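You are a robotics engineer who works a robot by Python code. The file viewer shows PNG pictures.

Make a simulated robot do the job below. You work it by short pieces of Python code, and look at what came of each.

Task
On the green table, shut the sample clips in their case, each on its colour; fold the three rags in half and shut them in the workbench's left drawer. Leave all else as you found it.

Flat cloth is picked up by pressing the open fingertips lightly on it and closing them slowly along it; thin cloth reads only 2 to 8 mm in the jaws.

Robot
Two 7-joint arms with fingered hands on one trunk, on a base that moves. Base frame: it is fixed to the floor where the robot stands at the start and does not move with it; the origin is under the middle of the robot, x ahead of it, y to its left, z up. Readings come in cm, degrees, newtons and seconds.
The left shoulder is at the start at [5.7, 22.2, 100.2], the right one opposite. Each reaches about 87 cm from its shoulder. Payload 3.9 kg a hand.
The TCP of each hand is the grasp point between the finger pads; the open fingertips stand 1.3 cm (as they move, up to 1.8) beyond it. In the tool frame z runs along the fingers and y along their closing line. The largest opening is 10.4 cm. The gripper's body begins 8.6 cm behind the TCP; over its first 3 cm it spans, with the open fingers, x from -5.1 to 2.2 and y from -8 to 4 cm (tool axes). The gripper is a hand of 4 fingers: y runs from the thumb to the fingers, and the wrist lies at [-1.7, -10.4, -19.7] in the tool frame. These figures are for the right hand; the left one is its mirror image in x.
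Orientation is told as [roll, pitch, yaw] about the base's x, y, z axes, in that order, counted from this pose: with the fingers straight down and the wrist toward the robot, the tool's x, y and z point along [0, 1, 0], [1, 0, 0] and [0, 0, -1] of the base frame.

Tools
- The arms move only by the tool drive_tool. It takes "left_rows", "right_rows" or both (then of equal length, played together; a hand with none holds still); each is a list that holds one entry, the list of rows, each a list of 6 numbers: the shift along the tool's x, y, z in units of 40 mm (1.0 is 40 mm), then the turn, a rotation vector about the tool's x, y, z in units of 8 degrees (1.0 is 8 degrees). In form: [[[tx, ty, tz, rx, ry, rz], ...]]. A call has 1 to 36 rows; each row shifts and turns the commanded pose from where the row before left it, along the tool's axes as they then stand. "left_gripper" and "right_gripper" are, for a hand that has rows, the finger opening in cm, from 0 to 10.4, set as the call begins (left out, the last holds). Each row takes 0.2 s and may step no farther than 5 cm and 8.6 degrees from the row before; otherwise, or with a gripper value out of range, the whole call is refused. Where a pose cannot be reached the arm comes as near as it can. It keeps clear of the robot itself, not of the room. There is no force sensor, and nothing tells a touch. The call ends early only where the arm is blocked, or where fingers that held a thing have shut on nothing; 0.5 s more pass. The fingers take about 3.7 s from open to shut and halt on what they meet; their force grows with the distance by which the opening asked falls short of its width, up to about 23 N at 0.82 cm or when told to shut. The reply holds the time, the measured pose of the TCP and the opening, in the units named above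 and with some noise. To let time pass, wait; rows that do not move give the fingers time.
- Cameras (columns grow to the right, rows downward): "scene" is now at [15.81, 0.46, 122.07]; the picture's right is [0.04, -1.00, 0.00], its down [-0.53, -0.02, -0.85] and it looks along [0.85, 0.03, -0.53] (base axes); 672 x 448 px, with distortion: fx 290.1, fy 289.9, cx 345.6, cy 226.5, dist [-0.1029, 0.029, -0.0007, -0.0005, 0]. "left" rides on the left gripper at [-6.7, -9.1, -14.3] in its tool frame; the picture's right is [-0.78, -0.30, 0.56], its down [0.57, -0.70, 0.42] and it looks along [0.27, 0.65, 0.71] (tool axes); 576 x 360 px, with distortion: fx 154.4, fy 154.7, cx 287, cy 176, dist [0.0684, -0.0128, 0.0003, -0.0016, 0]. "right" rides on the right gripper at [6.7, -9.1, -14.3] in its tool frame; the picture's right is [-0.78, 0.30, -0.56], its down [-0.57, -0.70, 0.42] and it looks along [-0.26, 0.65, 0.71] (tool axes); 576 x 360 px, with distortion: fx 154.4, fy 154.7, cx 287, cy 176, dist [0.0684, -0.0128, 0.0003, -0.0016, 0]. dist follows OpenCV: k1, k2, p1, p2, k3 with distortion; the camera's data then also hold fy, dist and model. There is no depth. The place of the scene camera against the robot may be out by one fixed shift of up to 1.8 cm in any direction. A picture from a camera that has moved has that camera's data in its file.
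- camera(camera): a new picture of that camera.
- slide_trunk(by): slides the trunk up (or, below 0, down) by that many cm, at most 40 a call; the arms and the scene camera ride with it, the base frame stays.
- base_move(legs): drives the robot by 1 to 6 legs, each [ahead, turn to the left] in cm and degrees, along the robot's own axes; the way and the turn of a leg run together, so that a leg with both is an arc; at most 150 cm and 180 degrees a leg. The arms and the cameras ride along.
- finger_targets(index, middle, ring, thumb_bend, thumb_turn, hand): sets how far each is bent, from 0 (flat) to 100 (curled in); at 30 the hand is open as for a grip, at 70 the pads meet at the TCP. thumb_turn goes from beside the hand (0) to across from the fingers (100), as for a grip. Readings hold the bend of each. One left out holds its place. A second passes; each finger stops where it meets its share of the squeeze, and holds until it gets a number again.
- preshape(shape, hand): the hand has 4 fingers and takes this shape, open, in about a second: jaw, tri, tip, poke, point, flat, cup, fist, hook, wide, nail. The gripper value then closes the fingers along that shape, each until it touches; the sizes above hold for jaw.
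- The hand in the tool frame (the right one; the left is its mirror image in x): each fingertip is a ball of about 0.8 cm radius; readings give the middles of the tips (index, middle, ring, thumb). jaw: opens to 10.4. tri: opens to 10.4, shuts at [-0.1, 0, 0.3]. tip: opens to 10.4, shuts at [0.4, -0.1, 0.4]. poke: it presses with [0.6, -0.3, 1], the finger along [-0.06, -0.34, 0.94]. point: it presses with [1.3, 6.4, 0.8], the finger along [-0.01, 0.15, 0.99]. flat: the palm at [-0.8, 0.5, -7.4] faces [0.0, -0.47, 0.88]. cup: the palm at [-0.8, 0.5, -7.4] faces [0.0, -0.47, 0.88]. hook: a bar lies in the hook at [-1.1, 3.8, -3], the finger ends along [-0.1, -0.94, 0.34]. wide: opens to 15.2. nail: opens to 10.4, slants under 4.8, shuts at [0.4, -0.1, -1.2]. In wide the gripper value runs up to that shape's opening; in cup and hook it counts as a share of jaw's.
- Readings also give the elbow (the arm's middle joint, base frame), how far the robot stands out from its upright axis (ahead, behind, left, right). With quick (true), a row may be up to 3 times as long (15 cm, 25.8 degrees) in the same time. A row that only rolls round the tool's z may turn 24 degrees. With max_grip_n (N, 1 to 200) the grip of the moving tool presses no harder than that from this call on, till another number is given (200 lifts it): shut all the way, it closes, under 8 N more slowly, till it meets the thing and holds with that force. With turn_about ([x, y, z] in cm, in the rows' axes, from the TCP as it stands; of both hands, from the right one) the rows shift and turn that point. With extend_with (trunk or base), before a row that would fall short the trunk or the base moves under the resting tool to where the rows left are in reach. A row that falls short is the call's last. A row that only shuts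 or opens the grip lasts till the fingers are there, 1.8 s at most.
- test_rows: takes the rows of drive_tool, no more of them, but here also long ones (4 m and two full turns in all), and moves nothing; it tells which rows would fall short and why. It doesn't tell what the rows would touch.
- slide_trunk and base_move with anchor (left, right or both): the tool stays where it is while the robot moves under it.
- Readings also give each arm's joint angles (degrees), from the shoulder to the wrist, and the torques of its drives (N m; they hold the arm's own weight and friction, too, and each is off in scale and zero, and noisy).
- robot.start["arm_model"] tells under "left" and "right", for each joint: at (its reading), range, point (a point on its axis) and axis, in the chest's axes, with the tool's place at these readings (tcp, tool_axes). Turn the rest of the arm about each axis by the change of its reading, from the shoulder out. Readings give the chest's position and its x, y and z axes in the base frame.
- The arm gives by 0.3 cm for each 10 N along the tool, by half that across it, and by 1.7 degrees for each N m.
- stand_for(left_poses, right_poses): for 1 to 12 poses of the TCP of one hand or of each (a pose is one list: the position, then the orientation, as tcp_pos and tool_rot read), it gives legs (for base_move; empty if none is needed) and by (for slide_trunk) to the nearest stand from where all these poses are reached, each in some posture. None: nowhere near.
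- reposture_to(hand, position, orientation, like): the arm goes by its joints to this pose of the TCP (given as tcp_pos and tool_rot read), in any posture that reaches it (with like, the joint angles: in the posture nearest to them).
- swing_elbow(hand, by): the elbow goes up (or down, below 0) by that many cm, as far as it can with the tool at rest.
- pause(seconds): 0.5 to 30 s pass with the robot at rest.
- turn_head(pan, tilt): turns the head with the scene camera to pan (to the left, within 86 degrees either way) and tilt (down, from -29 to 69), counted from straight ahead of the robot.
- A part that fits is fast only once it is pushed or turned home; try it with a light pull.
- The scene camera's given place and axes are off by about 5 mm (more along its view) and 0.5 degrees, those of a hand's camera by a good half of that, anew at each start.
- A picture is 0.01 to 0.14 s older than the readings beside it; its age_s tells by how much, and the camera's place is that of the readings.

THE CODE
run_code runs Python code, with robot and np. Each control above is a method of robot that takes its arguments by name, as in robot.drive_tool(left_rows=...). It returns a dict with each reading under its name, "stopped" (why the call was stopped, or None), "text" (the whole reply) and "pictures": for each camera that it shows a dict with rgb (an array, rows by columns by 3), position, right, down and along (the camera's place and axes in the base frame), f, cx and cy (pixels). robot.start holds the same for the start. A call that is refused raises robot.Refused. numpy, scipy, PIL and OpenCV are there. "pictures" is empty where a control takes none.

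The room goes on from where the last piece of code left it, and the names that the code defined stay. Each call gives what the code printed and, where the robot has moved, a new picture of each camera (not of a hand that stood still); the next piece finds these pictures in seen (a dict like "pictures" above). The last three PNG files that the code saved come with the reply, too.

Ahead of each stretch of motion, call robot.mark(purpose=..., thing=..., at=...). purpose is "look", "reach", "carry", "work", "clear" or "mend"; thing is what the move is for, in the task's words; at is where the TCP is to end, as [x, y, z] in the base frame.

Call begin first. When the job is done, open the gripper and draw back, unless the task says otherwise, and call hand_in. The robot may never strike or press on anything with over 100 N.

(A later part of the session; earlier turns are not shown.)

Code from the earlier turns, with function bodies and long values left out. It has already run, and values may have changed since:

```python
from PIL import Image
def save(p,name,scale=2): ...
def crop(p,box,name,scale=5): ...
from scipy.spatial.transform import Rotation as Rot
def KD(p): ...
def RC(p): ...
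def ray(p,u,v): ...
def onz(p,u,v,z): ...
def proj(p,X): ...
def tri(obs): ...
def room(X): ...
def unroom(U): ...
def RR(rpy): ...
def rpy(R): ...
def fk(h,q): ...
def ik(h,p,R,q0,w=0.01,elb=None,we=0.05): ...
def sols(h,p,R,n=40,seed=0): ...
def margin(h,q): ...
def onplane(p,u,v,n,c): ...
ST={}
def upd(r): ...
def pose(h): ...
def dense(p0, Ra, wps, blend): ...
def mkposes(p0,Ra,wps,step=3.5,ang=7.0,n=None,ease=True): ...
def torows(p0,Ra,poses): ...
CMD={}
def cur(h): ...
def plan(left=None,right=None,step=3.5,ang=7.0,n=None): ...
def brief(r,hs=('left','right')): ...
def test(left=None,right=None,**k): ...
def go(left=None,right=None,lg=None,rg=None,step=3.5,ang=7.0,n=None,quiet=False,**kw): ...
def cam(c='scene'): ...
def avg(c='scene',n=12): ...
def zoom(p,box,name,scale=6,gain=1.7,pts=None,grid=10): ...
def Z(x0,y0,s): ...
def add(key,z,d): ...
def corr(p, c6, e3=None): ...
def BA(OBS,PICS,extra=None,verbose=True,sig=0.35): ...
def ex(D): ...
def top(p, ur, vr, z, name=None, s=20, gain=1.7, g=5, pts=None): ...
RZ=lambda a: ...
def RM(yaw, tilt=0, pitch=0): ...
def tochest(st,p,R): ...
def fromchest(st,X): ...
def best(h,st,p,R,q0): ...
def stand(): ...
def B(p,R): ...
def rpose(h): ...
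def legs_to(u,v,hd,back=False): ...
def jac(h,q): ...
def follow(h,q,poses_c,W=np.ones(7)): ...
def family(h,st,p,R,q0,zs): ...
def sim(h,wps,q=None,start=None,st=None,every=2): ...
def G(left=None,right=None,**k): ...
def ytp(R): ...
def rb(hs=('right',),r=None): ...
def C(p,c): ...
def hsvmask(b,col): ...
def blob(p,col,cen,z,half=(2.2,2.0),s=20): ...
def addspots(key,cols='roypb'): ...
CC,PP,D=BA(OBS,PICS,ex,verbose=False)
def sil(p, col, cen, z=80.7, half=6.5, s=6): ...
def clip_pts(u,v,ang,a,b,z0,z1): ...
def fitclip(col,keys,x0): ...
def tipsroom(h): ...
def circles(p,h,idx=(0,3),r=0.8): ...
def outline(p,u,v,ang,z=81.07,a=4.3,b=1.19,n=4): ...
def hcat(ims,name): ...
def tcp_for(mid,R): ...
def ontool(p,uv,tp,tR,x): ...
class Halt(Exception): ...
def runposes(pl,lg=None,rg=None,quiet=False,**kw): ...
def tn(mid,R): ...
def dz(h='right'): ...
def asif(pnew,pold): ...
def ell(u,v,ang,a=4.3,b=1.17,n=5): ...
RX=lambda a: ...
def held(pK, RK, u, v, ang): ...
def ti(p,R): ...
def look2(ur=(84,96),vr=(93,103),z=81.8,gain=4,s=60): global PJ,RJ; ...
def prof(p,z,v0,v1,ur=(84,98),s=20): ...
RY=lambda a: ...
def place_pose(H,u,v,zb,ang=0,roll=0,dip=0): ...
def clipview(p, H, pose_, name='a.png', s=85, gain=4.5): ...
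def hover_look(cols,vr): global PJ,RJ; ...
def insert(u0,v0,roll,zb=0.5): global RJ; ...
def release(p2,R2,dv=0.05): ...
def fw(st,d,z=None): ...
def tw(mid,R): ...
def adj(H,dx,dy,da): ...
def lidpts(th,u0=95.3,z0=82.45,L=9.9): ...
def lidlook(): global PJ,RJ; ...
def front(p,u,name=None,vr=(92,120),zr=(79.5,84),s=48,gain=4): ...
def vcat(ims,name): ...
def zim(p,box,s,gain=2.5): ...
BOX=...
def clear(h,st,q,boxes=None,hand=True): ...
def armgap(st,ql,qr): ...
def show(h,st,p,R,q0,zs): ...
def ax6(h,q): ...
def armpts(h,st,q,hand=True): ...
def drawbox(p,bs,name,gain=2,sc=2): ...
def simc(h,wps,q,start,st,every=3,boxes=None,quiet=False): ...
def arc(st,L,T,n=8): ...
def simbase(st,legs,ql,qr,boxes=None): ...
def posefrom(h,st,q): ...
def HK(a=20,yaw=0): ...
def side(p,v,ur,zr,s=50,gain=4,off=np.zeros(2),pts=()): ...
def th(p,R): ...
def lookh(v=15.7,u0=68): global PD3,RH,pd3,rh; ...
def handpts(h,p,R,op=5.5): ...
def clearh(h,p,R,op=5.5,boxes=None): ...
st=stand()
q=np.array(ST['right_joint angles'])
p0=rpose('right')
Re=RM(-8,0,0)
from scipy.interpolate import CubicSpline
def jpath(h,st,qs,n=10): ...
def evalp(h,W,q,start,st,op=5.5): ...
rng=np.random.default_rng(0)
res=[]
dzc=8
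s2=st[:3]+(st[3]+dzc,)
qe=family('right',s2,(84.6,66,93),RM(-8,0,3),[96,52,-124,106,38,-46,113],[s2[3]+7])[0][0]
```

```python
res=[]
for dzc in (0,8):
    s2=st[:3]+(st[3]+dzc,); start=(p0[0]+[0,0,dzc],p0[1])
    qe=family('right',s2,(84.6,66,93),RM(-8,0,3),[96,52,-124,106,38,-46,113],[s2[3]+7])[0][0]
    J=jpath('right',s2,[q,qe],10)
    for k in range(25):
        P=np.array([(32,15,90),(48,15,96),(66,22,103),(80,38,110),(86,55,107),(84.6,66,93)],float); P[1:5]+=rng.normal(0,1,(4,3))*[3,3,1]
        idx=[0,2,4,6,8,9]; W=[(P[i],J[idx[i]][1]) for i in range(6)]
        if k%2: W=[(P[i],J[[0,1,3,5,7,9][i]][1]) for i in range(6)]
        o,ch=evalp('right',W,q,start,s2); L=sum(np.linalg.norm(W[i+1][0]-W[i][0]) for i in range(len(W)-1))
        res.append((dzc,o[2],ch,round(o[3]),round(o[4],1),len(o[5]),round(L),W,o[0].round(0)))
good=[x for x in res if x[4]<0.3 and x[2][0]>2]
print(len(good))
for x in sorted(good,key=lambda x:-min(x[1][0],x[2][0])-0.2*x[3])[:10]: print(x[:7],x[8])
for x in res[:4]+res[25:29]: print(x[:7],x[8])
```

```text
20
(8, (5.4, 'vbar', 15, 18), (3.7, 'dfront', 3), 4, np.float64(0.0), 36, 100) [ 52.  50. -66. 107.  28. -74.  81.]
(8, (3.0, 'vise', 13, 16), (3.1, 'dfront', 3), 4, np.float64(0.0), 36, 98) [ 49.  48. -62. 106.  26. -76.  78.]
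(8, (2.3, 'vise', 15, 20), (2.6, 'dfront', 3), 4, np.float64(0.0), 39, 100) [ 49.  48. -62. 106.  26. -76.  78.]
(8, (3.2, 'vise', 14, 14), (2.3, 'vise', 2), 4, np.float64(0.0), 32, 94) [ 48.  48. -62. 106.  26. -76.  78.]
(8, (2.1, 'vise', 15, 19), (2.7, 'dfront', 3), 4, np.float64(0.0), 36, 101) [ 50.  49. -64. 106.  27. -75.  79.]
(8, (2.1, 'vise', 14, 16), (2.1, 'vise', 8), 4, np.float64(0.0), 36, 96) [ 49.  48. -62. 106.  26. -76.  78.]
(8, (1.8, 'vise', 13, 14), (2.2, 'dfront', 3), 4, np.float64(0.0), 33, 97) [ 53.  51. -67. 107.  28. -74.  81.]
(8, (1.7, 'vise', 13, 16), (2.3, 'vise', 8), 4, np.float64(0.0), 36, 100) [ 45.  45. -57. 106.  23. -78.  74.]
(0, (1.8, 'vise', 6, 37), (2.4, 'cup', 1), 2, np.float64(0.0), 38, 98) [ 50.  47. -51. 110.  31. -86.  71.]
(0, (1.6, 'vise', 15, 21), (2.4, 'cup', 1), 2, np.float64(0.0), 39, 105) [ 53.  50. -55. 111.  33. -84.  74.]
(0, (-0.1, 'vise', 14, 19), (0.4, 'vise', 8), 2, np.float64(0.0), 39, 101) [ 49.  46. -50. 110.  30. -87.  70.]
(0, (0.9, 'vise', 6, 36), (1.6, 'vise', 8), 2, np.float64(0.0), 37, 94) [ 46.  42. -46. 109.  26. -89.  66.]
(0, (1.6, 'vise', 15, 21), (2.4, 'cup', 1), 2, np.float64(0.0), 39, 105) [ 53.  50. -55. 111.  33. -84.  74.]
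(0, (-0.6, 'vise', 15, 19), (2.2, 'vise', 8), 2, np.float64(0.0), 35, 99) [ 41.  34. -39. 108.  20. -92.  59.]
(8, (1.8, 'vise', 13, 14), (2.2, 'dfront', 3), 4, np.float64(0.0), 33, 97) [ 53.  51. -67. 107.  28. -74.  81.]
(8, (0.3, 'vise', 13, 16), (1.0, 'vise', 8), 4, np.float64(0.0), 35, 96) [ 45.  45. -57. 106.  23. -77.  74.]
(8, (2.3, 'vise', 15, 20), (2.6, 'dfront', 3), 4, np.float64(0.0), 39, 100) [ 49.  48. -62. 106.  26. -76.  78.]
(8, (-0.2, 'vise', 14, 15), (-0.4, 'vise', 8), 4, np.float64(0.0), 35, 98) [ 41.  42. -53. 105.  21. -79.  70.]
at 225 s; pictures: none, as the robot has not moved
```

```python
dzc=8; s2=st[:3]+(st[3]+dzc,); start=(p0[0]+[0,0,dzc],p0[1])
qe=family('right',s2,(84.6,66,93),RM(-8,0,3),[96,52,-124,106,38,-46,113],[s2[3]+7])[0][0]; J=jpath('right',s2,[q,qe],10)
res=[]
for k in range(60):
    P=np.array([(32,16,91),(46,18,96),(60,26,103),(74,42,109),(82,58,106),(82,67,99)],float); P[1:5]+=rng.normal(0,1,(4,3))*[3,3,1]
    idx=[[0,2,4,6,8,9],[0,1,3,5,7,9],[0,1,3,6,8,9]][k%3]; W=[(P[i],J[idx[i]][1]) for i in range(6)]; W[-1]=(P[-1],RM(-5,0,8))
    o,ch=evalp('right',W,q,start,s2); L=sum(np.linalg.norm(W[i+1][0]-W[i][0]) for i in range(len(W)-1))
    res.append((dzc,o[2],ch,round(o[3]),round(o[4],1),len(o[5]),round(L),W,o[0].round(0)))
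good=sorted([x for x in res if x[4]<0.3 and x[2][0]>2],key=lambda x:-min(x[1][0],x[2][0],5)-0.2*x[3]+0.1*x[5])
for x in good[:5]: print(x[:7],x[8])
WR=good[0][7]; o=simc('right',WR,q,start,s2); qa=o[0]
fam=family('right',s2,*WR[-1],qa,np.arange(110,94,-2.5))
for qq,e,el in fam: print(qq.round(0),el.round(0),clear('right',s2,qq))
pl0=rpose('left'); ql=np.array(ST['left_joint angles'])
WL=[((56,95,88),RM(-4,10,10)),((70,91,96),RM(0,6,10)),((82,88,97),RM(0,5,8)),((84.6,85.6,81.5),RM(0,5,0))]
o=simc('left',WL,ql,(pl0[0]+[0,0,8],pl0[1]),s2)
```

```text
(8, (4.9, 'vise', 14, 16), (3.6, 'vise', 2), 2, np.float64(0.0), 34, 89) [ 52.  54. -63. 118.  26. -79.  81.]
(8, (2.7, 'vise', 14, 15), (2.6, 'vise', 8), 3, np.float64(0.0), 32, 92) [ 50.  53. -61. 118.  25. -80.  79.]
(8, (4.2, 'vise', 14, 15), (3.1, 'vise', 8), 1, np.float64(0.2), 33, 86) [ 44.  48. -53. 117.  21. -83.  73.]
(8, (2.5, 'vise', 14, 15), (2.4, 'vise', 8), 2, np.float64(0.0), 31, 90) [ 45.  49. -54. 117.  22. -83.  74.]
(8, (3.4, 'vise', 14, 16), (2.3, 'vise', 8), 2, np.float64(0.0), 33, 88) [ 48.  51. -58. 118.  24. -81.  77.]
[32. 16. 91.] [  -6.   90. -113.   78.  -75. -112.   30.] e0.0 m3 elb [ 26.  26. 120.] wr [11. 23. 90.] (10.9, 'cup', 14)
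[37. 18. 93.] [  -2.   98. -110.   98.  -71. -109.   36.] e0.0 m6 elb [ 28.  26. 124.] wr [17. 29. 91.] (7.7, 'dfront', 14)
[41. 21. 95.] [   3.  104. -105.  115.  -63. -106.   43.] e0.0 m9 elb [ 28.  27. 127.] wr [25. 36. 94.] (6.7, 'dfront', 14)
[50. 22. 99.] [ 12. 116. -98. 130. -52. -92.  49.] e0.0 m14 elb [ 29.  28. 133.] wr [ 35.  38. 100.] (9.8, 'dfront', 15)
[ 58.  23. 103.] [ 24. 122. -88. 137. -32. -79.  52.] e0.0 m7 elb [ 28.  29. 135.] wr [ 45.  40. 107.] (7.1, 'vbar', 14)
[ 65.  28. 106.] [ 36. 117. -78. 141.  -8. -76.  47.] e0.0 m3 elb [ 29.  28. 134.] wr [ 53.  44. 113.] (5.0, 'vise', 14)
[ 72.  35. 108.] [ 47. 104. -70. 139.  14. -82.  46.] e0.0 m5 elb [ 34.  27. 129.] wr [ 59.  49. 119.] (7.2, 'vise', 15)
[ 77.  42. 109.] [ 55.  88. -64. 131.  26. -88.  50.] e0.0 m13 elb [ 41.  29. 126.] wr [ 65.  54. 123.] (11.0, 'vise', 15)
[ 82.  50. 106.] [ 58.  73. -62. 123.  32. -88.  58.] e0.0 m21 elb [ 47.  31. 122.] wr [ 69.  58. 123.] (10.0, 'vise', 14)
[ 86.  57. 104.] [ 60.  61. -61. 112.  34. -84.  66.] e0.0 m31 elb [ 51.  35. 119.] wr [ 74.  62. 122.] (9.9, 'lamp', 14)
[ 83.  65. 100.] [ 54.  56. -62. 117.  29. -81.  77.] e0.0 m27 elb [ 51.  36. 116.] wr [ 70.  65. 118.] (10.1, 'vise', 7)
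[82. 67. 99.] [ 52.  54. -63. 118.  26. -79.  81.] e0.0 m26 elb [ 51.  37. 114.] wr [ 69.  66. 117.] (9.1, 'vise', 7)
rows 34 worst (4.9, 'vise', 14, 16) margin 2
[ 44.  48. -53. 117.  21. -83.  73.] [ 50.  38. 110.] (7.8, 'vise', 6)
[ 39.  43. -48. 116.  18. -85.  68.] [ 49.  39. 107.] (6.9, 'vise', 6)
[ 36.  38. -43. 115.  14. -87.  63.] [ 48.  41. 105.] (6.3, 'vise', 6)
[ 32.  31. -39. 114.   9. -89.  57.] [ 47.  43. 103.] (6.1, 'vbar', 5)
[ 28.  23. -33. 113.   3. -90.  49.] [ 46.  47. 100.] (5.3, 'vbar', 5)
[ 24.  11. -26. 110.  -7. -90.  38.] [44. 52. 98.] (6.2, 'vbar', 5)
[ 21.  -3. -19. 108. -17. -88.  26.] [42. 59. 97.] (9.5, 'vbar', 5)
[54. 94. 82.] [-48.  10. -22. 142.   7. -52.   6.] e0.0 m2 elb [  8. 102. 102.] wr [ 43. 102. 100.] (15.0, 'table', 14)
[56. 95. 88.] [-35.  70. -31. 142. -27. -40.  88.] e4.5 m2 elb [ 19. 126. 113.] wr [ 43. 103. 103.] (8.2, 'sh1', 6)
[59. 94. 90.] [-62.  52. -10. 142. -14. -12.  57.] e28.5 m2 elb [  8. 119. 115.] wr [ 38. 109. 102.] (9.6, 'sh1', 11)
[62. 93. 91.] [-12.  68. -40. 142. -12. -51.  81.] e9.3 m2 elb [ 27. 126. 110.] wr [ 49. 100. 106.] (7.6, 'sh1', 5)
[64. 93. 93.] [-23.   5. -25. 142. -11. -75.  18.] e4.4 m2 elb [ 20. 101.  95.] wr [ 51.  98. 110.] (15.1, 'sh1', 4)
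[67. 92. 94.] [-15.   3. -26. 139. -13. -78.  20.] e0.0 m5 elb [ 24. 100.  94.] wr [ 54.  96. 112.] (15.9, 'sh1', 4)
[76. 90. 96.] [  6.  -1. -21. 123. -12. -84.  22.] e0.0 m21 elb [35. 98. 94.] wr [ 63.  93. 114.] (16.8, 'sh2', 0)
[83. 88. 94.] [ 17.  -2. -17. 106.  -9. -80.  24.] e0.0 m21 elb [40. 97. 96.] wr [ 70.  91. 112.] (16.7, 'case', 14)
[84. 86. 85.] [ 17.  -2. -18.  91.  -8. -69.  26.] e0.0 m21 elb [40. 97. 96.] wr [ 73.  89. 104.] (8.5, 'case', 14)
[85. 86. 82.] [ 18.  -3. -18.  84.  -8. -66.  27.] e0.0 m20 elb [41. 97. 96.] wr [ 74.  89. 101.] (5.9, 'table', 14)
rows 19 worst (5.9, 'table', 14, 18) margin 2
at 225 s; pictures: none, as the robot has not moved
```

```python
dzc=10; s2=st[:3]+(st[3]+dzc,); start=(p0[0]+[0,0,dzc],p0[1])
res=[]
for k in range(70):
    P=np.array([(33,14,92),(50,15,97),(66,22,104),(78,40,109),(85,57,106),(83,66,99)],float); P[1:5]+=rng.normal(0,1,(4,3))*[3,3,1]
    idx=[[0,2,4,6,8,9],[0,1,3,5,7,9],[1,2,3,6,8,9]][k%3]; ry=rng.normal(0,8,6)
    W=[(P[i],RZ(ry[i])@J[idx[i]][1]@Rot.from_euler('x',rng.normal(0,6),degrees=True).as_matrix()) for i in range(6)]; W[-1]=(P[-1],RM(-5,0,8))
    o,ch=evalp('right',W,q,start,s2); L=sum(np.linalg.norm(W[i+1][0]-W[i][0]) for i in range(len(W)-1))
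    res.append((dzc,o[2],ch,round(o[3]),round(o[4],1),len(o[5]),round(L),W,o[0].round(0)))
good=sorted([x for x in res if x[4]<0.3 and x[2][0]>2.5 and x[1][0]>2.5],key=lambda x:-min(x[1][0],x[2][0],5)-0.3*min(x[3],10)+0.1*x[5])
for x in good[:5]: print(x[:7],x[8])
WR=good[0][7]; o=simc('right',WR,q,start,s2); qa=o[0]
WL=[((60,88,81),RM(-4,8,-8)),((66,86,87),RM(0,6,-6)),((83,87,92),RM(0,5,0)),((84.6,85.6,81.5),RM(0,5,0))]
sl=(pl0[0]+[0,0,dzc],pl0[1]); o=simc('left',WL,ql,sl,s2,every=2); print(min(clearh('left',*x,op=8) for x in mkposes(*sl,WL[:-1])))
```

```text
(10, (5.3, 'vise', 14, 17), (4.1, 'dfront', 3), 8, np.float64(0.0), 34, 91) [ 52.  55. -65. 116.  25. -75.  81.]
(10, (4.2, 'dfront', 14, 8), (3.2, 'dfront', 3), 10, np.float64(0.0), 36, 95) [ 46.  51. -58. 115.  22. -78.  76.]
(10, (3.4, 'vise', 15, 22), (3.6, 'dfront', 3), 9, np.float64(0.0), 38, 92) [ 50.  55. -64. 115.  24. -76.  80.]
(10, (4.3, 'vise', 14, 17), (3.5, 'dfront', 3), 6, np.float64(0.0), 34, 89) [ 53.  56. -67. 116.  25. -74.  83.]
(10, (4.5, 'vise', 15, 21), (3.1, 'dfront', 3), 8, np.float64(0.0), 37, 95) [ 49.  54. -62. 115.  24. -76.  79.]
[33. 14. 90.] [  -5.   89. -114.   75.  -75. -104.   29.] e0.0 m11 elb [ 27.  26. 122.] wr [12. 21. 91.] (10.4, 'cup', 14)
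[38. 14. 94.] [   0.   99. -111.   89.  -72. -100.   39.] e0.0 m15 elb [ 28.  26. 126.] wr [18. 24. 94.] (8.0, 'dfront', 14)
[45. 14. 96.] [   7.  105. -105.  100.  -67.  -94.   49.] e0.0 m21 elb [ 29.  27. 129.] wr [26. 26. 95.] (6.9, 'dfront', 14)
[ 53.  16. 100.] [ 15. 113. -99. 114. -58. -83.  54.] e0.0 m30 elb [ 29.  28. 133.] wr [ 36.  30. 100.] (9.2, 'dfront', 15)
[ 61.  19. 103.] [ 24. 118. -90. 125. -41. -72.  53.] e0.0 m19 elb [ 29.  28. 135.] wr [ 45.  35. 106.] (8.3, 'vise', 14)
[ 68.  24. 106.] [ 34. 115. -82. 131. -19. -67.  49.] e0.0 m13 elb [ 30.  28. 135.] wr [ 53.  40. 112.] (5.3, 'vise', 14)
[ 72.  32. 108.] [ 43. 108. -75. 136.   0. -70.  47.] e0.0 m8 elb [ 32.  27. 133.] wr [ 58.  46. 118.] (6.7, 'vise', 15)
[ 77.  40. 110.] [ 51.  97. -69. 135.  16. -74.  49.] e0.0 m9 elb [ 37.  28. 130.] wr [ 62.  51. 122.] (9.8, 'vise', 15)
[ 81.  48. 108.] [ 57.  80. -66. 127.  27. -81.  54.] e0.0 m17 elb [ 44.  30. 125.] wr [ 67.  57. 123.] (11.0, 'vise', 14)
[ 85.  57. 106.] [ 61.  64. -64. 117.  34. -82.  62.] e0.0 m27 elb [ 50.  34. 122.] wr [ 72.  62. 124.] (10.7, 'lamp', 14)
[ 84.  64. 101.] [ 55.  57. -64. 115.  29. -77.  76.] e0.0 m29 elb [ 51.  36. 118.] wr [ 71.  65. 119.] (10.4, 'vise', 14)
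[83. 66. 99.] [ 52.  55. -65. 116.  25. -75.  81.] e0.0 m28 elb [ 51.  36. 117.] wr [ 70.  65. 117.] (9.7, 'vise', 7)
rows 34 worst (5.3, 'vise', 14, 17) margin 8
[56. 91. 78.] [-36.   7. -25. 128.   3. -61.  10.] e0.0 m16 elb [ 14. 101. 100.] wr [48. 98. 98.] (10.4, 'table', 14)
[60. 88. 81.] [-26.   1. -30. 125. -10. -72.  16.] e0.0 m19 elb [19. 98. 97.] wr [ 53.  93. 101.] (8.8, 'table', 14)
[64. 87. 85.] [-17.  -3. -30. 123. -15. -79.  19.] e0.0 m20 elb [23. 97. 96.] wr [ 56.  91. 105.] (10.3, 'table', 14)
[69. 86. 88.] [ -7.  -6. -26. 118. -15. -83.  20.] e0.0 m17 elb [28. 95. 96.] wr [ 60.  90. 108.] (12.3, 'table', 14)
[74. 86. 90.] [  3.  -7. -21. 111. -13. -83.  20.] e0.0 m16 elb [33. 95. 96.] wr [ 65.  90. 109.] (13.9, 'table', 14)
[80. 87. 91.] [ 14.  -7. -16. 103. -10. -81.  20.] e0.0 m16 elb [38. 95. 97.] wr [ 70.  90. 111.] (14.7, 'case', 14)
[83. 87. 89.] [ 18.  -6. -14.  94.  -9. -76.  21.] e0.0 m17 elb [40. 95. 98.] wr [ 73.  90. 109.] (12.6, 'case', 14)
[84. 86. 84.] [ 17.  -6. -15.  86. -10. -67.  23.] e0.0 m17 elb [40. 96. 98.] wr [ 74.  89. 104.] (8.1, 'case', 14)
[85. 86. 82.] [ 17.  -6. -15.  81. -10. -62.  25.] e0.0 m17 elb [40. 96. 98.] wr [ 74.  89. 101.] (5.9, 'table', 14)
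rows 17 worst (5.9, 'table', 14, 16) margin 16
(2.0, 'table', 1)
at 225 s; pictures: none, as the robot has not moved
```

```python
def thumbclear(ps):
    m=99
    for p_,R_ in ps:
        x=p_+R_@np.array([5.2,4.8,-4])
        for b in BOX.values():
            b=np.array(b); m=min(m,np.linalg.norm(np.maximum(np.maximum(b[:,0]-x,x-b[:,1]),0))-1.2)
    return round(m,1)
print(thumbclear(mkposes(*start,WR)))
robot.mark(purpose='reach',thing='blue rag',at=unroom([83,66,99]).tolist())
r=upd(robot.slide_trunk(by=10)); CMD.clear(); print(r['stopped'],stand())
WL=[((59,88,81),RM(-4,8,-8)),((64,87,87),RM(0,6,-7)),((80,89,92),RM(0,6,0))]
test(left=[B(*w) for w in WL],right=[B(*w) for w in WR])
```

```text
1.9
None (np.float64(22.070299042255698), np.float64(77.60087886219722), np.float64(-0.13521014196499465), np.float64(124.48))
34 rows: every row is in reach
left fingertips at the last pose, as now bent (base frame): [[57.0, 108.8, 91.9], [56.5, 111.0, 91.6], [55.8, 113.3, 91.7], [45.3, 106.5, 92.0]]
right fingertips at the last pose, as now bent (base frame): [[61.5, 88.3, 99.1], [62.8, 86.6, 98.9], [63.4, 84.6, 99.3], [63.4, 93.0, 103.7]]
at 227 s; pictures: scene, right, left
```

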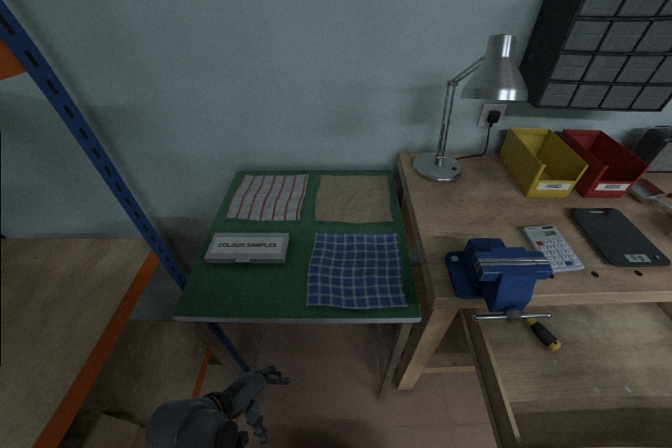

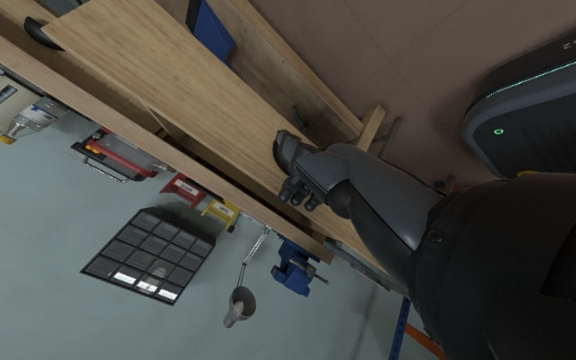

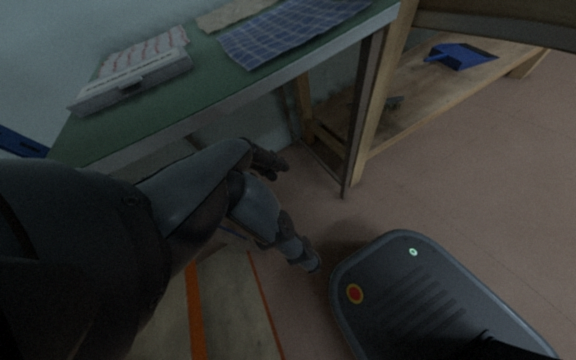

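```python
PB2=avg('scene',12); pb2=C(PB2,'scene')
r=G(left=WL,right=WR,lg=6.0)
print(armgap(stand(),np.array(ST['left_joint angles']),np.array(ST['right_joint angles'])))
top(pb2,(68,101),(58,92),80.7,'b.png',s=30,gain=2.4,g=2)
```

```text
left t 234.1 stop None [80.   88.98 92.1 ] [-0.2  5.9 -0.2] grip 6.05 q [15.0, 13.0, -24.0, 108.0, 4.0, -82.0, 34.0] elb [ 40. 105.  98.] chest z 124.65
   tips [[-0.99, 3.76, 0.37], [1.14, 3.77, 0.43], [3.25, 3.81, 0.02], [0.0, -3.77, 0.33]] tq [11.05, -1.97, 2.23, 9.39, -1.22, 0.77, 0.2]
right t 234.1 stop None [82.82 66.21 98.92] [-4.9 -0.2  7.8] grip 5.37 q [51.0, 55.0, -64.0, 116.0, 24.0, -75.0, 81.0] elb [ 50.  36. 116.] chest z 124.65
   tips [[0.86, 1.31, 0.02], [-1.13, 2.24, 0.44], [-3.19, 2.54, 0.02], [5.01, 4.83, -4.07]] tq [11.75, 7.41, 10.64, 2.0, -1.65, 0.13, -0.1]
6.5
at 234 s; pictures: scene, right, left, b.png
```

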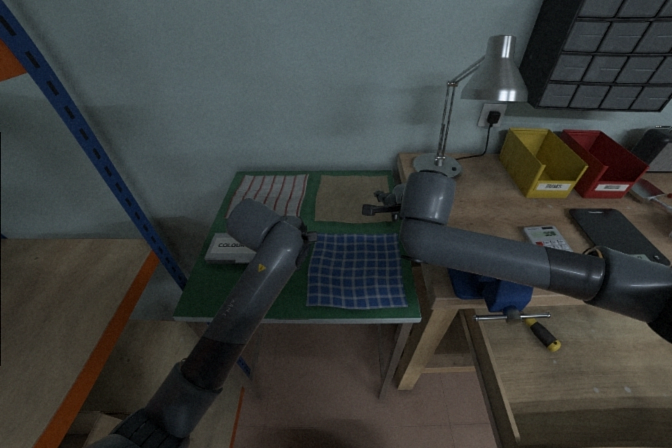

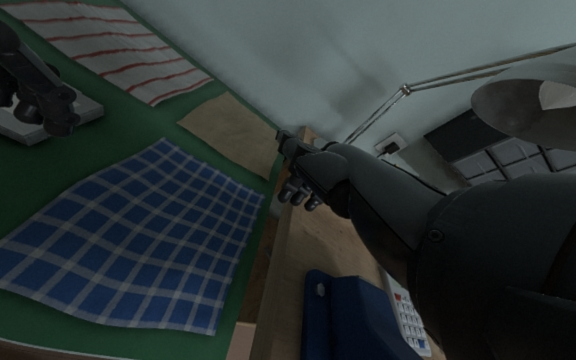

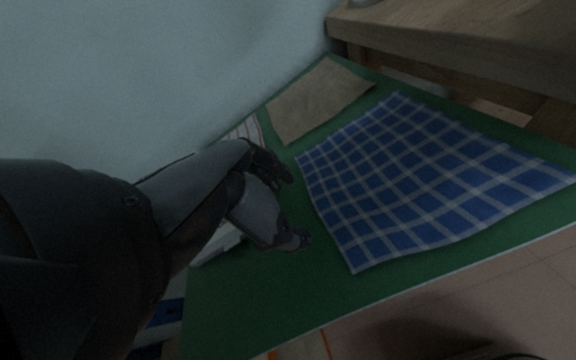

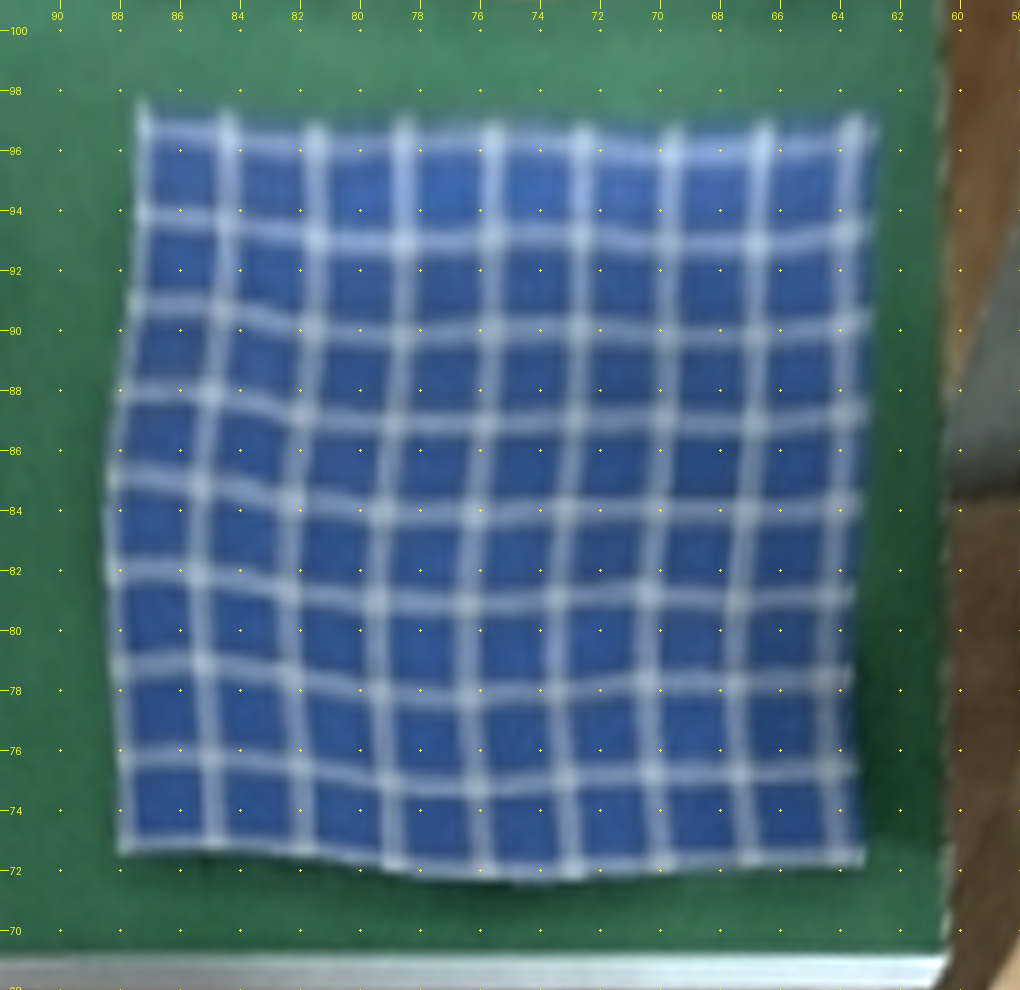

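```python
r=upd(robot.preshape(shape='jaw',hand='right'))
r=upd(robot.swing_elbow(hand='right',by=-17)); print(r['text'][:300]); CMD.clear(); rb(('right',))
st=stand(); qr=np.array(ST['right_joint angles']); ql=np.array(ST['left_joint angles'])
RRb=RM(-3,-2,0); RLb=RM(0,5,0)
o=simc('right',[((84.5,65.8,81.2),RRb)],qr,rpose('right'),st,every=2,boxes={k:v for k,v in BOX.items() if k!='table'})
o2=simc('left',[((85,85.7,81.2),RLb)],ql,rpose('left'),st,every=2)
print(armgap(st,o2[0],o[0]))
RH=avg('right',8); rh=C(RH,'right'); LH=avg('left',8); lh=C(LH,'left') if 'left' in CC else LH
print(CC)
hcat([top(x,(68,101),(58,92),80.7,'b.png',s=22,gain=3,g=2) for x in (lh,rh)],'b.png')
```

```text
t: 236.7
left_tcp_pos: [51.06, 108.21, 92.1]
left_tool_rot: [-5.9, 0.1, 16.5]
left_grip_width: 6.05
left_shape: jaw
left_bend: [47.0, 47.0, 47.0, 47.0, 99.0]
left_fingertips: [[-0.99, 3.76, 0.37], [1.14, 3.77, 0.43], [3.25, 3.81, 0.02], [0.0, -3.77, 0.33]]
left_joint angles: [15.4, 13.0, -23.9, 108.
right t 236.7 stop None [82.82 66.18 98.92] [-4.7 -0.   7.8] grip 9.77 q [23.0, 14.0, -27.0, 109.0, -4.0, -86.0, 40.0] elb [ 44.  51. 100.] chest z 124.58
   tips [[1.21, 5.91, 0.31], [-1.05, 5.83, 0.37], [-3.47, 5.96, 0.07], [0.03, -6.1, 0.08]] tq [10.95, 1.12, 3.9, 5.05, -1.55, 0.66, -0.11]
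[83. 66. 93.] [ 20.  14. -28. 102.  -4. -79.  40.] e0.0 m36 elb [42. 50. 99.] wr [ 71.  65. 112.] (5.2, 'vbar', 6)
[84. 66. 87.] [ 19.  14. -29.  94.  -2. -72.  41.] e0.0 m37 elb [42. 51. 99.] wr [ 73.  65. 106.] (3.6, 'vbar', 6)
[84. 66. 81.] [ 20.  13. -30.  85.  -1. -64.  41.] e0.0 m36 elb [42. 51. 99.] wr [ 74.  64. 101.] (2.2, 'bench', 14)
rows 6 worst (2.2, 'bench', 14, 5) margin 32
[83. 87. 87.] [ 17.  11. -27.  96.   2. -72.  36.] e0.0 m34 elb [ 41. 104.  98.] wr [ 72.  91. 106.] (9.9, 'case', 14)
[85. 86. 81.] [ 21.   9. -29.  82.  -0. -62.  38.] e0.0 m32 elb [ 42. 102.  99.] wr [ 75.  89. 101.] (5.6, 'table', 14)
rows 4 worst (5.6, 'table', 14, 3) margin 32
3.2
{'scene': array([-0.25,  0.98,  0.29,  0.4 , -0.48,  0.07]), 'left': array([ 0.07,  0.15, -0.06, -0.4 ,  0.15,  0.21]), 'right': array([ 0.14, -0.07,  0.  , -0.22, -0.21,  0.22])}
at 237 s; pictures: scene, right, b.png
```

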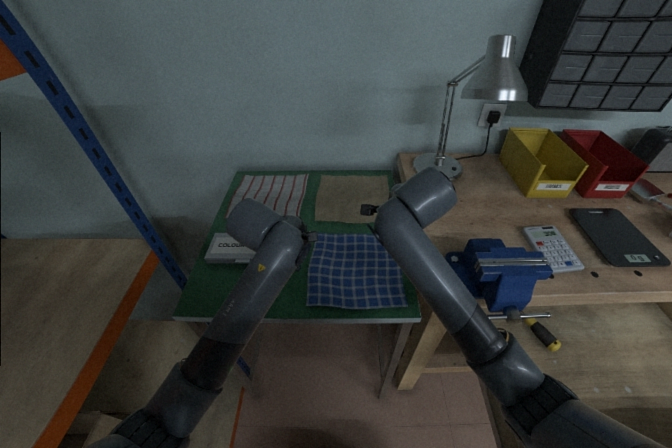

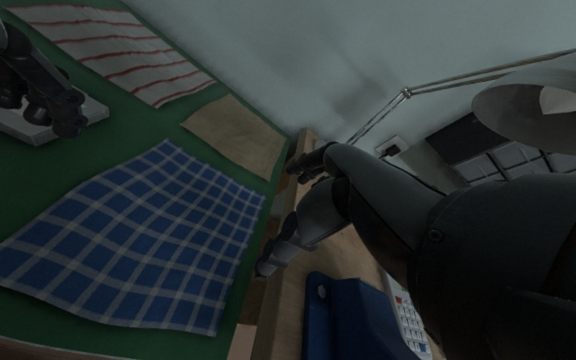

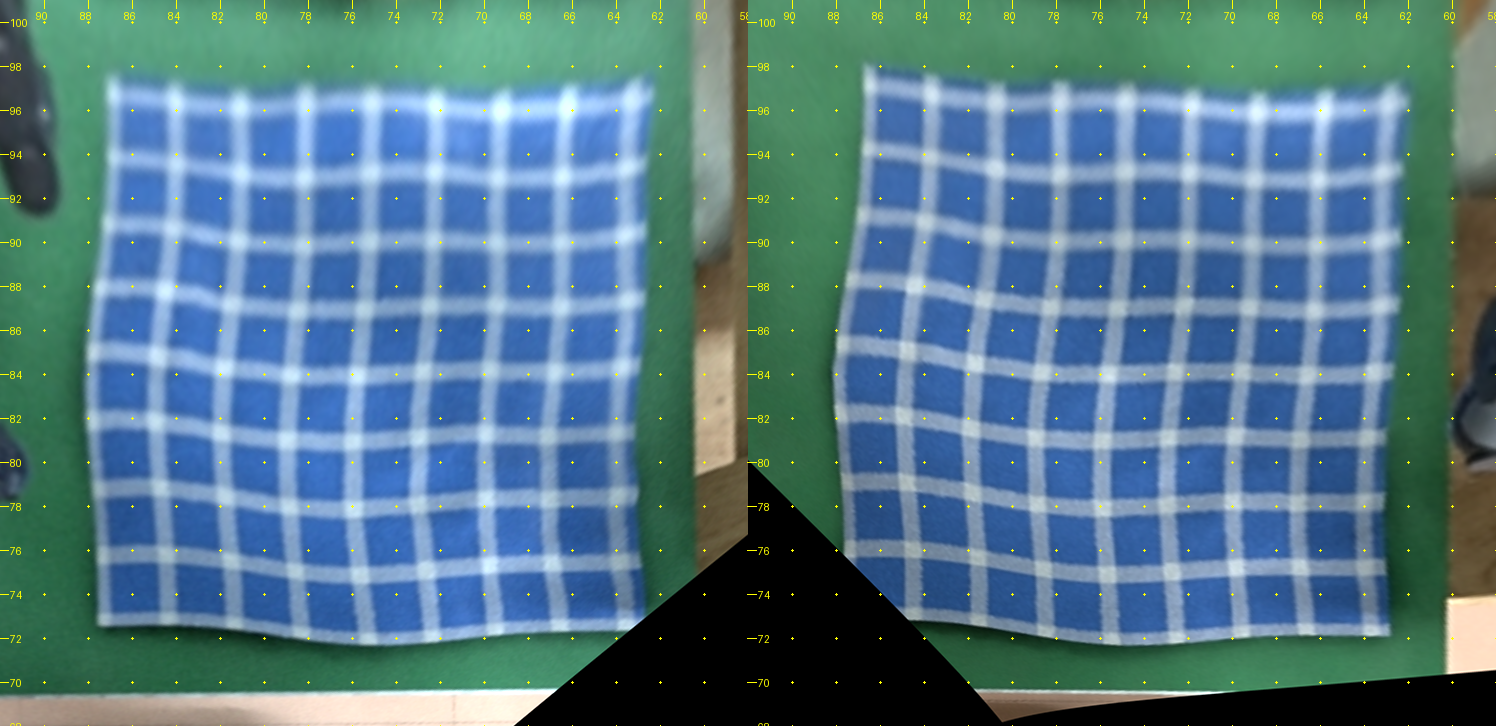

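```python
PLb=np.array([85.1,85.4,0]); PRb=np.array([84.5,65.4,0])
Zv=lambda z:np.array([0,0,z])
robot.mark(purpose='reach',thing='blue rag',at=unroom(PRb+Zv(81.6)).tolist())
r=G(left=[(PLb+Zv(84),RLb,2.5),(PLb+Zv(82.1),RLb,0.7)],right=[(PRb+Zv(84),RRb,2.2),(PRb+Zv(82.1),RRb,0.7)],lg=6.0,rg=6.0)
def both():
    for h in ('left','right'): print(h,tipsroom(h).round(2).tolist(),dz(h))
both(); st=stand(); print(clear('right',st,np.array(ST['right_joint angles'])),armgap(st,np.array(ST['left_joint angles']),np.array(ST['right_joint angles'])))
def hands(gain=3.5,box=(190,90,390,260),s=4):
    global RH,rh,LH,lh
    RH=avg('right',6); rh=C(RH,'right'); LH=avg('left',6); lh=C(LH,'left')
    zoom(lh,(574-box[2],box[1],574-box[0],box[3]),'l.png',scale=s,gain=gain,grid=20); zoom(rh,box,'r.png',scale=s,gain=gain,grid=20)
    a,b=Image.open('l.png').copy(),Image.open('r.png').copy(); import os; os.remove('l.png'); os.remove('r.png'); hcat([a,b],'a.png')
hands(box=(170,110,370,320))
```

```text
left t 239.3 stop None [85.07 85.37 82.17] [0.3 5.4 0.1] grip 6.05 q [23.0, 13.0, -33.0, 84.0, 3.0, -63.0, 43.0] elb [ 43. 104.  99.] chest z 124.58
   tips [[-0.99, 3.76, 0.37], [1.14, 3.77, 0.43], [3.25, 3.81, 0.02], [0.0, -3.77, 0.33]] tq [12.73, -1.77, 3.65, 9.03, -1.23, 0.65, 0.1]
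right t 239.3 stop None [84.6  65.41 82.09] [-3.1 -1.7  0.3] grip 6.13 q [20.0, 13.0, -29.0, 86.0, -1.0, -65.0, 40.0] elb [42. 51. 99.] chest z 124.58
   tips [[0.99, 3.77, 0.39], [-1.11, 3.64, 0.41], [-3.28, 3.79, -0.03], [0.08, -3.98, 0.36]] tq [10.43, 0.22, 3.69, 5.95, -1.53, 0.61, -0.15]
left [[88.83, 84.36, 81.9], [88.83, 86.48, 81.64], [88.86, 88.62, 81.85], [81.3, 85.31, 81.83]] [-0.03 -0.03  0.07]
right [[88.42, 66.2, 81.75], [88.18, 64.11, 81.67], [88.21, 61.93, 82.04], [80.64, 65.71, 81.71]] [ 0.1   0.01 -0.01]
(2.2, 'bench', 14) 3.2
at 239 s; pictures: scene, right, left, a.png
```

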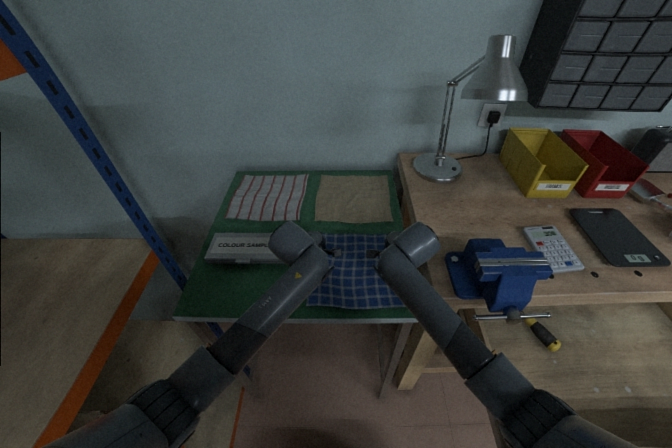

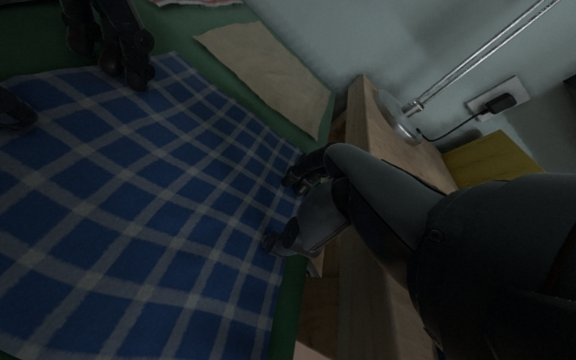

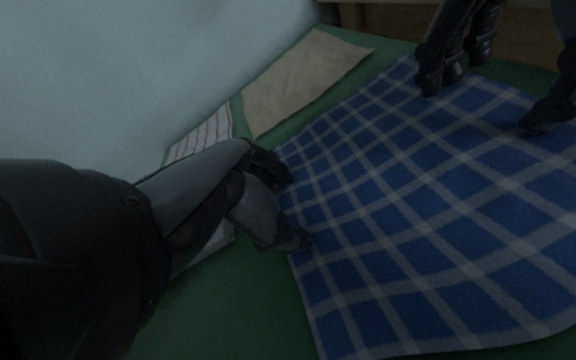

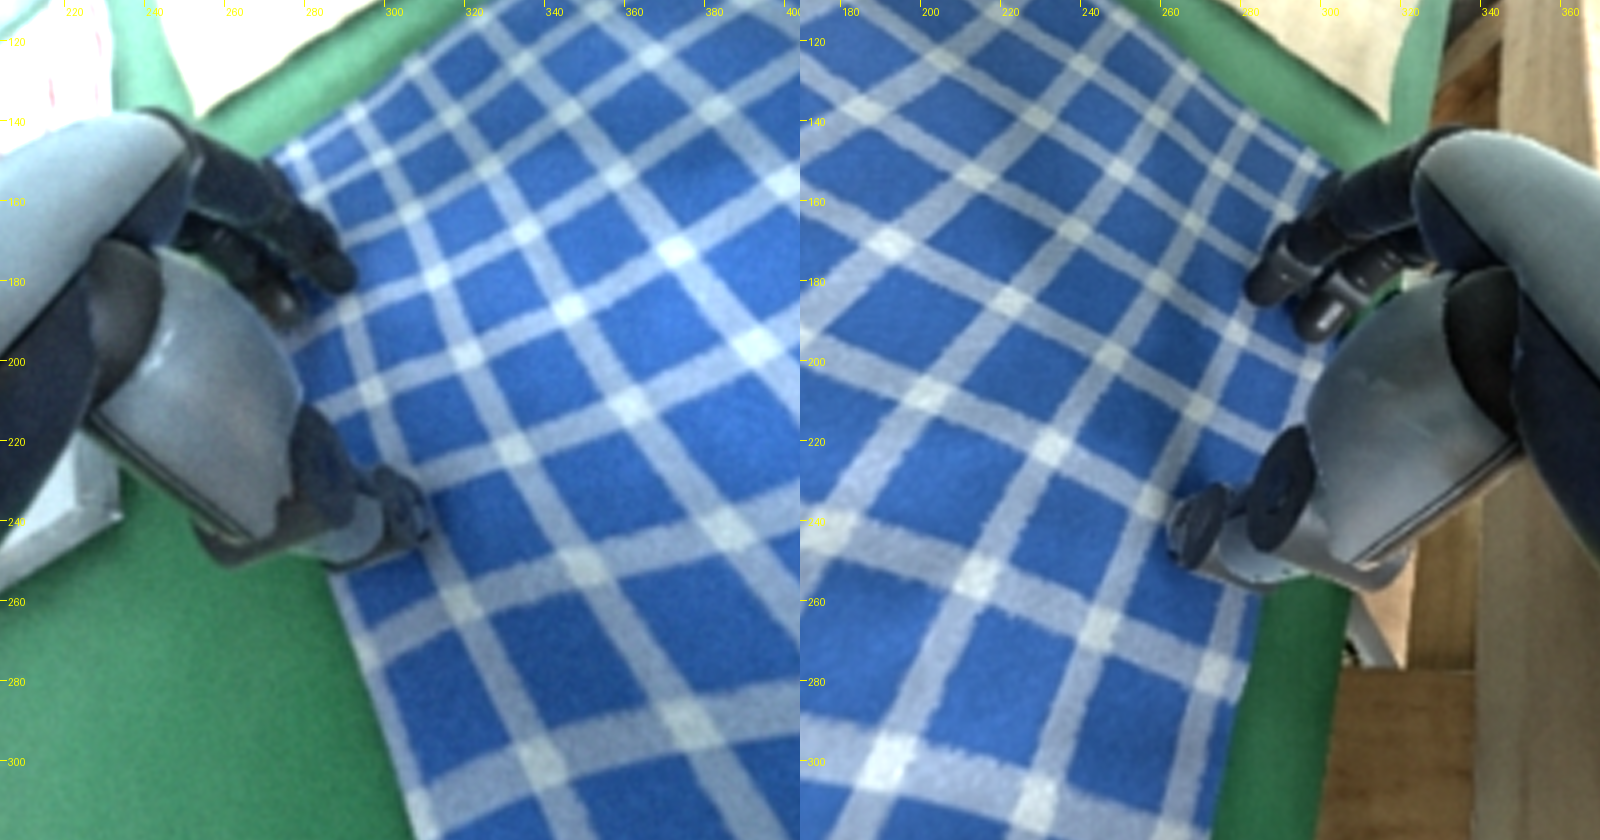

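```python
r=G(left=[(PLb+Zv(81.45),RLb,0.25)],right=[(PRb+Zv(81.45),RRb,0.25)])
both()
def cross(gain=4.5,s=6):
    global RH,rh,LH,lh
    RH=avg('right',6); rh=C(RH,'right'); LH=avg('left',6); lh=C(LH,'left')
    zoom(rh,(0,20,190,150),'l.png',scale=s,gain=gain,grid=20); zoom(lh,(386,20,576,150),'r.png',scale=s,gain=gain,grid=20)
    a,b=Image.open('l.png').copy(),Image.open('r.png').copy(); import os; os.remove('l.png'); os.remove('r.png'); hcat([a,b],'b.png')
cross(s=4.5)
```

```text
left t 240.4 stop None [85.12 85.39 81.86] [0.2 5.3 0.7] grip 6.05 q [22.0, 13.0, -33.0, 83.0, 2.0, -62.0, 44.0] elb [ 43. 104.  99.] chest z 124.59
   tips [[-0.99, 3.76, 0.37], [1.06, 3.79, 0.29], [3.25, 3.81, 0.02], [0.0, -3.77, 0.33]] tq [10.33, -2.06, 1.59, 6.36, -0.48, 0.1, 0.16]
right t 240.4 stop None [84.58 65.42 81.7 ] [-3.1 -1.6  0.7] grip 6.18 q [19.0, 13.0, -29.0, 85.0, -2.0, -64.0, 40.0] elb [42. 51. 99.] chest z 124.59
   tips [[0.99, 3.77, 0.39], [-1.09, 3.79, 0.36], [-3.28, 3.79, -0.03], [0.08, -3.98, 0.36]] tq [8.79, 0.47, 3.0, 4.83, -0.83, -0.02, -0.17]
left [[88.89, 84.39, 81.63], [88.91, 86.44, 81.52], [88.91, 88.65, 81.59], [81.35, 85.34, 81.49]] [ 0.02 -0.01  0.41]
right [[88.4, 66.21, 81.38], [88.31, 64.13, 81.36], [88.18, 61.94, 81.68], [80.61, 65.72, 81.29]] [0.08 0.02 0.25]
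at 240 s; pictures: scene, right, left, b.png
```

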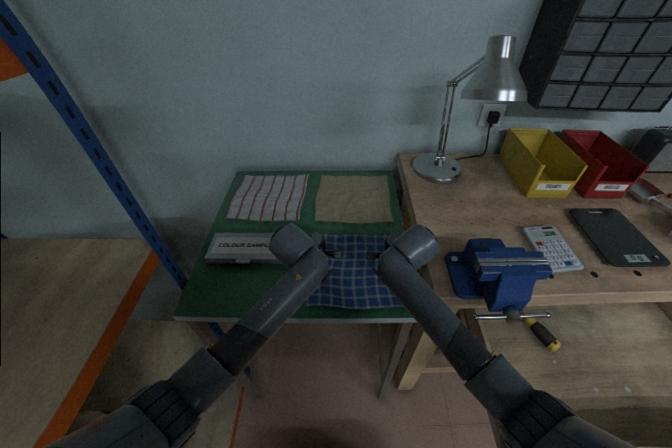

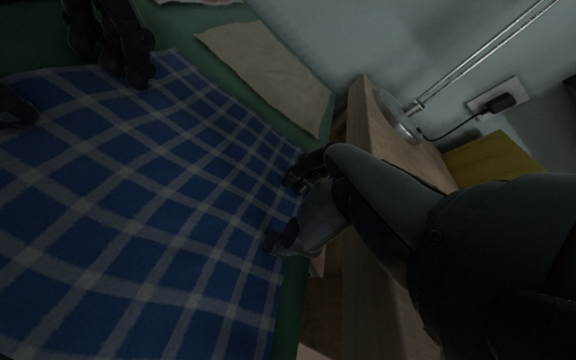

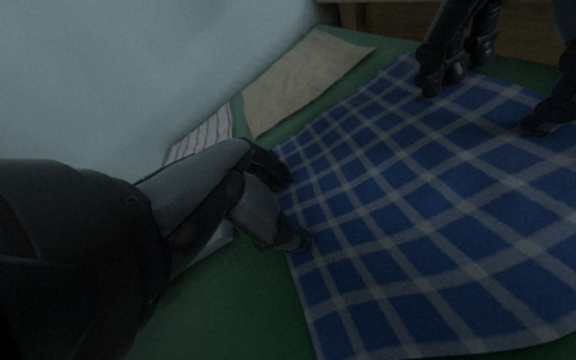

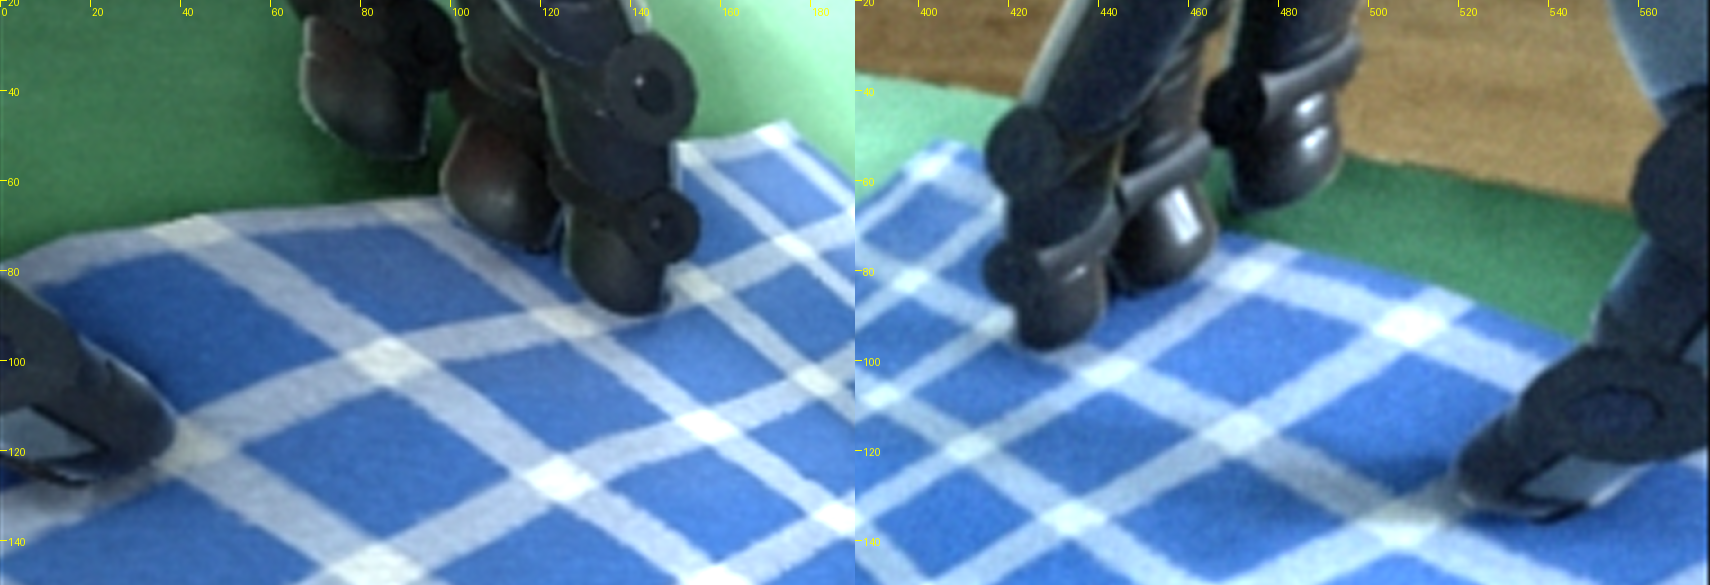

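```python
robot.mark(purpose='work',thing='blue rag (pinch its middle line to fold it)',at=unroom(PRb+Zv(81.58)).tolist())
r=G(left=[(PLb+Zv(81.7),RLb)],right=[(PRb+Zv(81.56),RRb)],lg=3.0,rg=3.0,n=5,max_grip_n=200)
both(); cross(s=4.5); hands(box=(170,110,370,320))
```

```text
left t 242.5 stop stopped in row 3 (right hand): the held thing left the tool; the commanded pose is now the measured one [85.17 85.39 81.87] [0.1 5.3 0.6] grip 1.94 q [22.0, 13.0, -33.0, 83.0, 2.0, -62.0, 43.0] elb [ 43. 104.  99.] chest z 124.58
   tips [[-0.85, 1.23, 0.31], [1.18, 1.84, 0.33], [2.89, 1.13, -0.05], [-0.08, -1.47, 0.21]] tq [11.25, -1.4, 2.29, 8.3, -0.9, 0.29, 0.15]
right t 242.5 stop stopped in row 3 (right hand): the held thing left the tool; the commanded pose is now the measured one [84.56 65.44 81.75] [-3.1 -1.6  0.4] grip 3.05 q [19.0, 13.0, -29.0, 85.0, -1.0, -65.0, 40.0] elb [42. 51. 99.] chest z 124.58
   tips [[0.82, 2.14, 0.33], [-1.1, 2.33, 0.4], [-3.11, 2.25, 0.0], [-0.02, -2.47, 0.31]] tq [9.37, 0.57, 3.29, 5.13, -1.24, 0.42, -0.1]
Traceback (most recent call last):
  File "code135", line 3, in <module>
    r=G(left=[(PLb+Zv(81.7),RLb)],right=[(PRb+Zv(81.56),RRb)],lg=3.0,rg=3.0,n=5,max_grip_n=200)
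  File "code26", line 7, in G
    r=go(cv(left),cv(right),quiet=True,**k); rb([h for h,w in (('left',left),('right',right)) if w is not None],r); return r
  File "code9", line 62, in go
    return runposes(plan(left,right,step,ang,n),lg,rg,quiet,**kw)
  File "code37", line 13, in runposes
    CMD.clear(); rb(tuple(pl)); raise Halt(r['stopped'])
                                ^^^^^^^^^^^^^^^^^^^^^^^^
Halt: stopped in row 3 (right hand): the held thing left the tool; the commanded pose is now the measured one
at 242 s; pictures: scene, right, left
```

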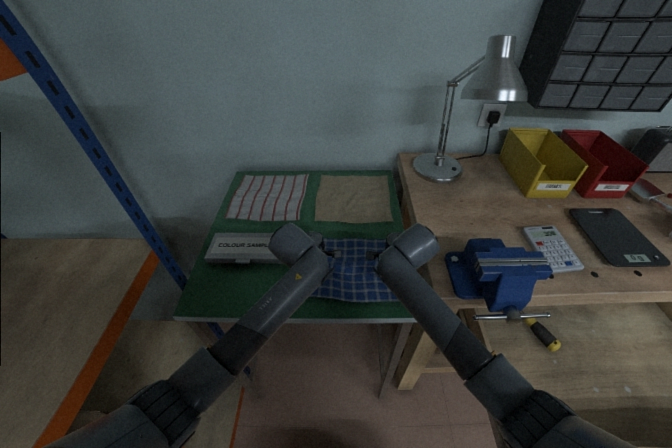

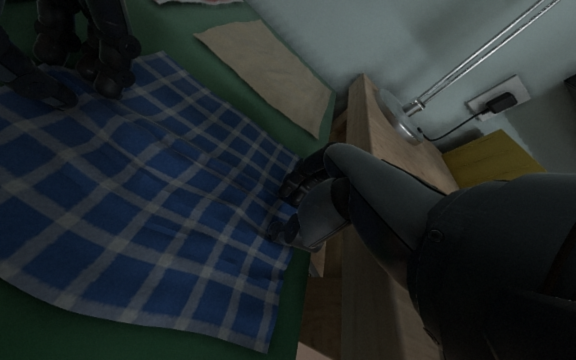

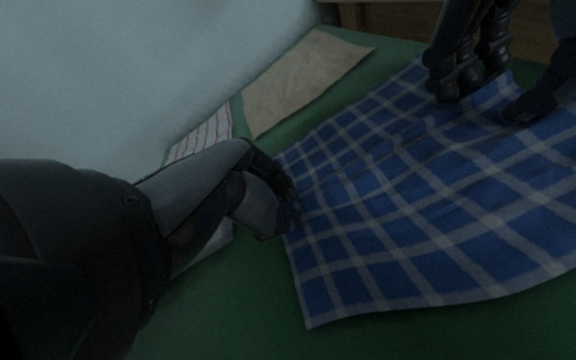

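```python
both(); cross(s=4.5); hands(box=(170,110,370,320))
hcat([top(x,(68,101),(58,92),80.7,'c.png',s=22,gain=3,g=2) for x in (lh,rh)],'c.png')
```

```text
Traceback (most recent call last):
  File "code136", line 2, in <module>
    both(); cross(s=4.5); hands(box=(170,110,370,320))
    ~~~~^^
  File "code133", line 7, in both
    for h in ('left','right'): print(h,tipsroom(h).round(2).tolist(),dz(h))
                                                                     ~~^^^
  File "code42", line 4, in dz
    def dz(h='right'): return rpose(h)[0]-room(CMD[h][0])
                                               ~~~^^^
KeyError: 'left'
at 242 s; pictures: none, as the robot has not moved
```

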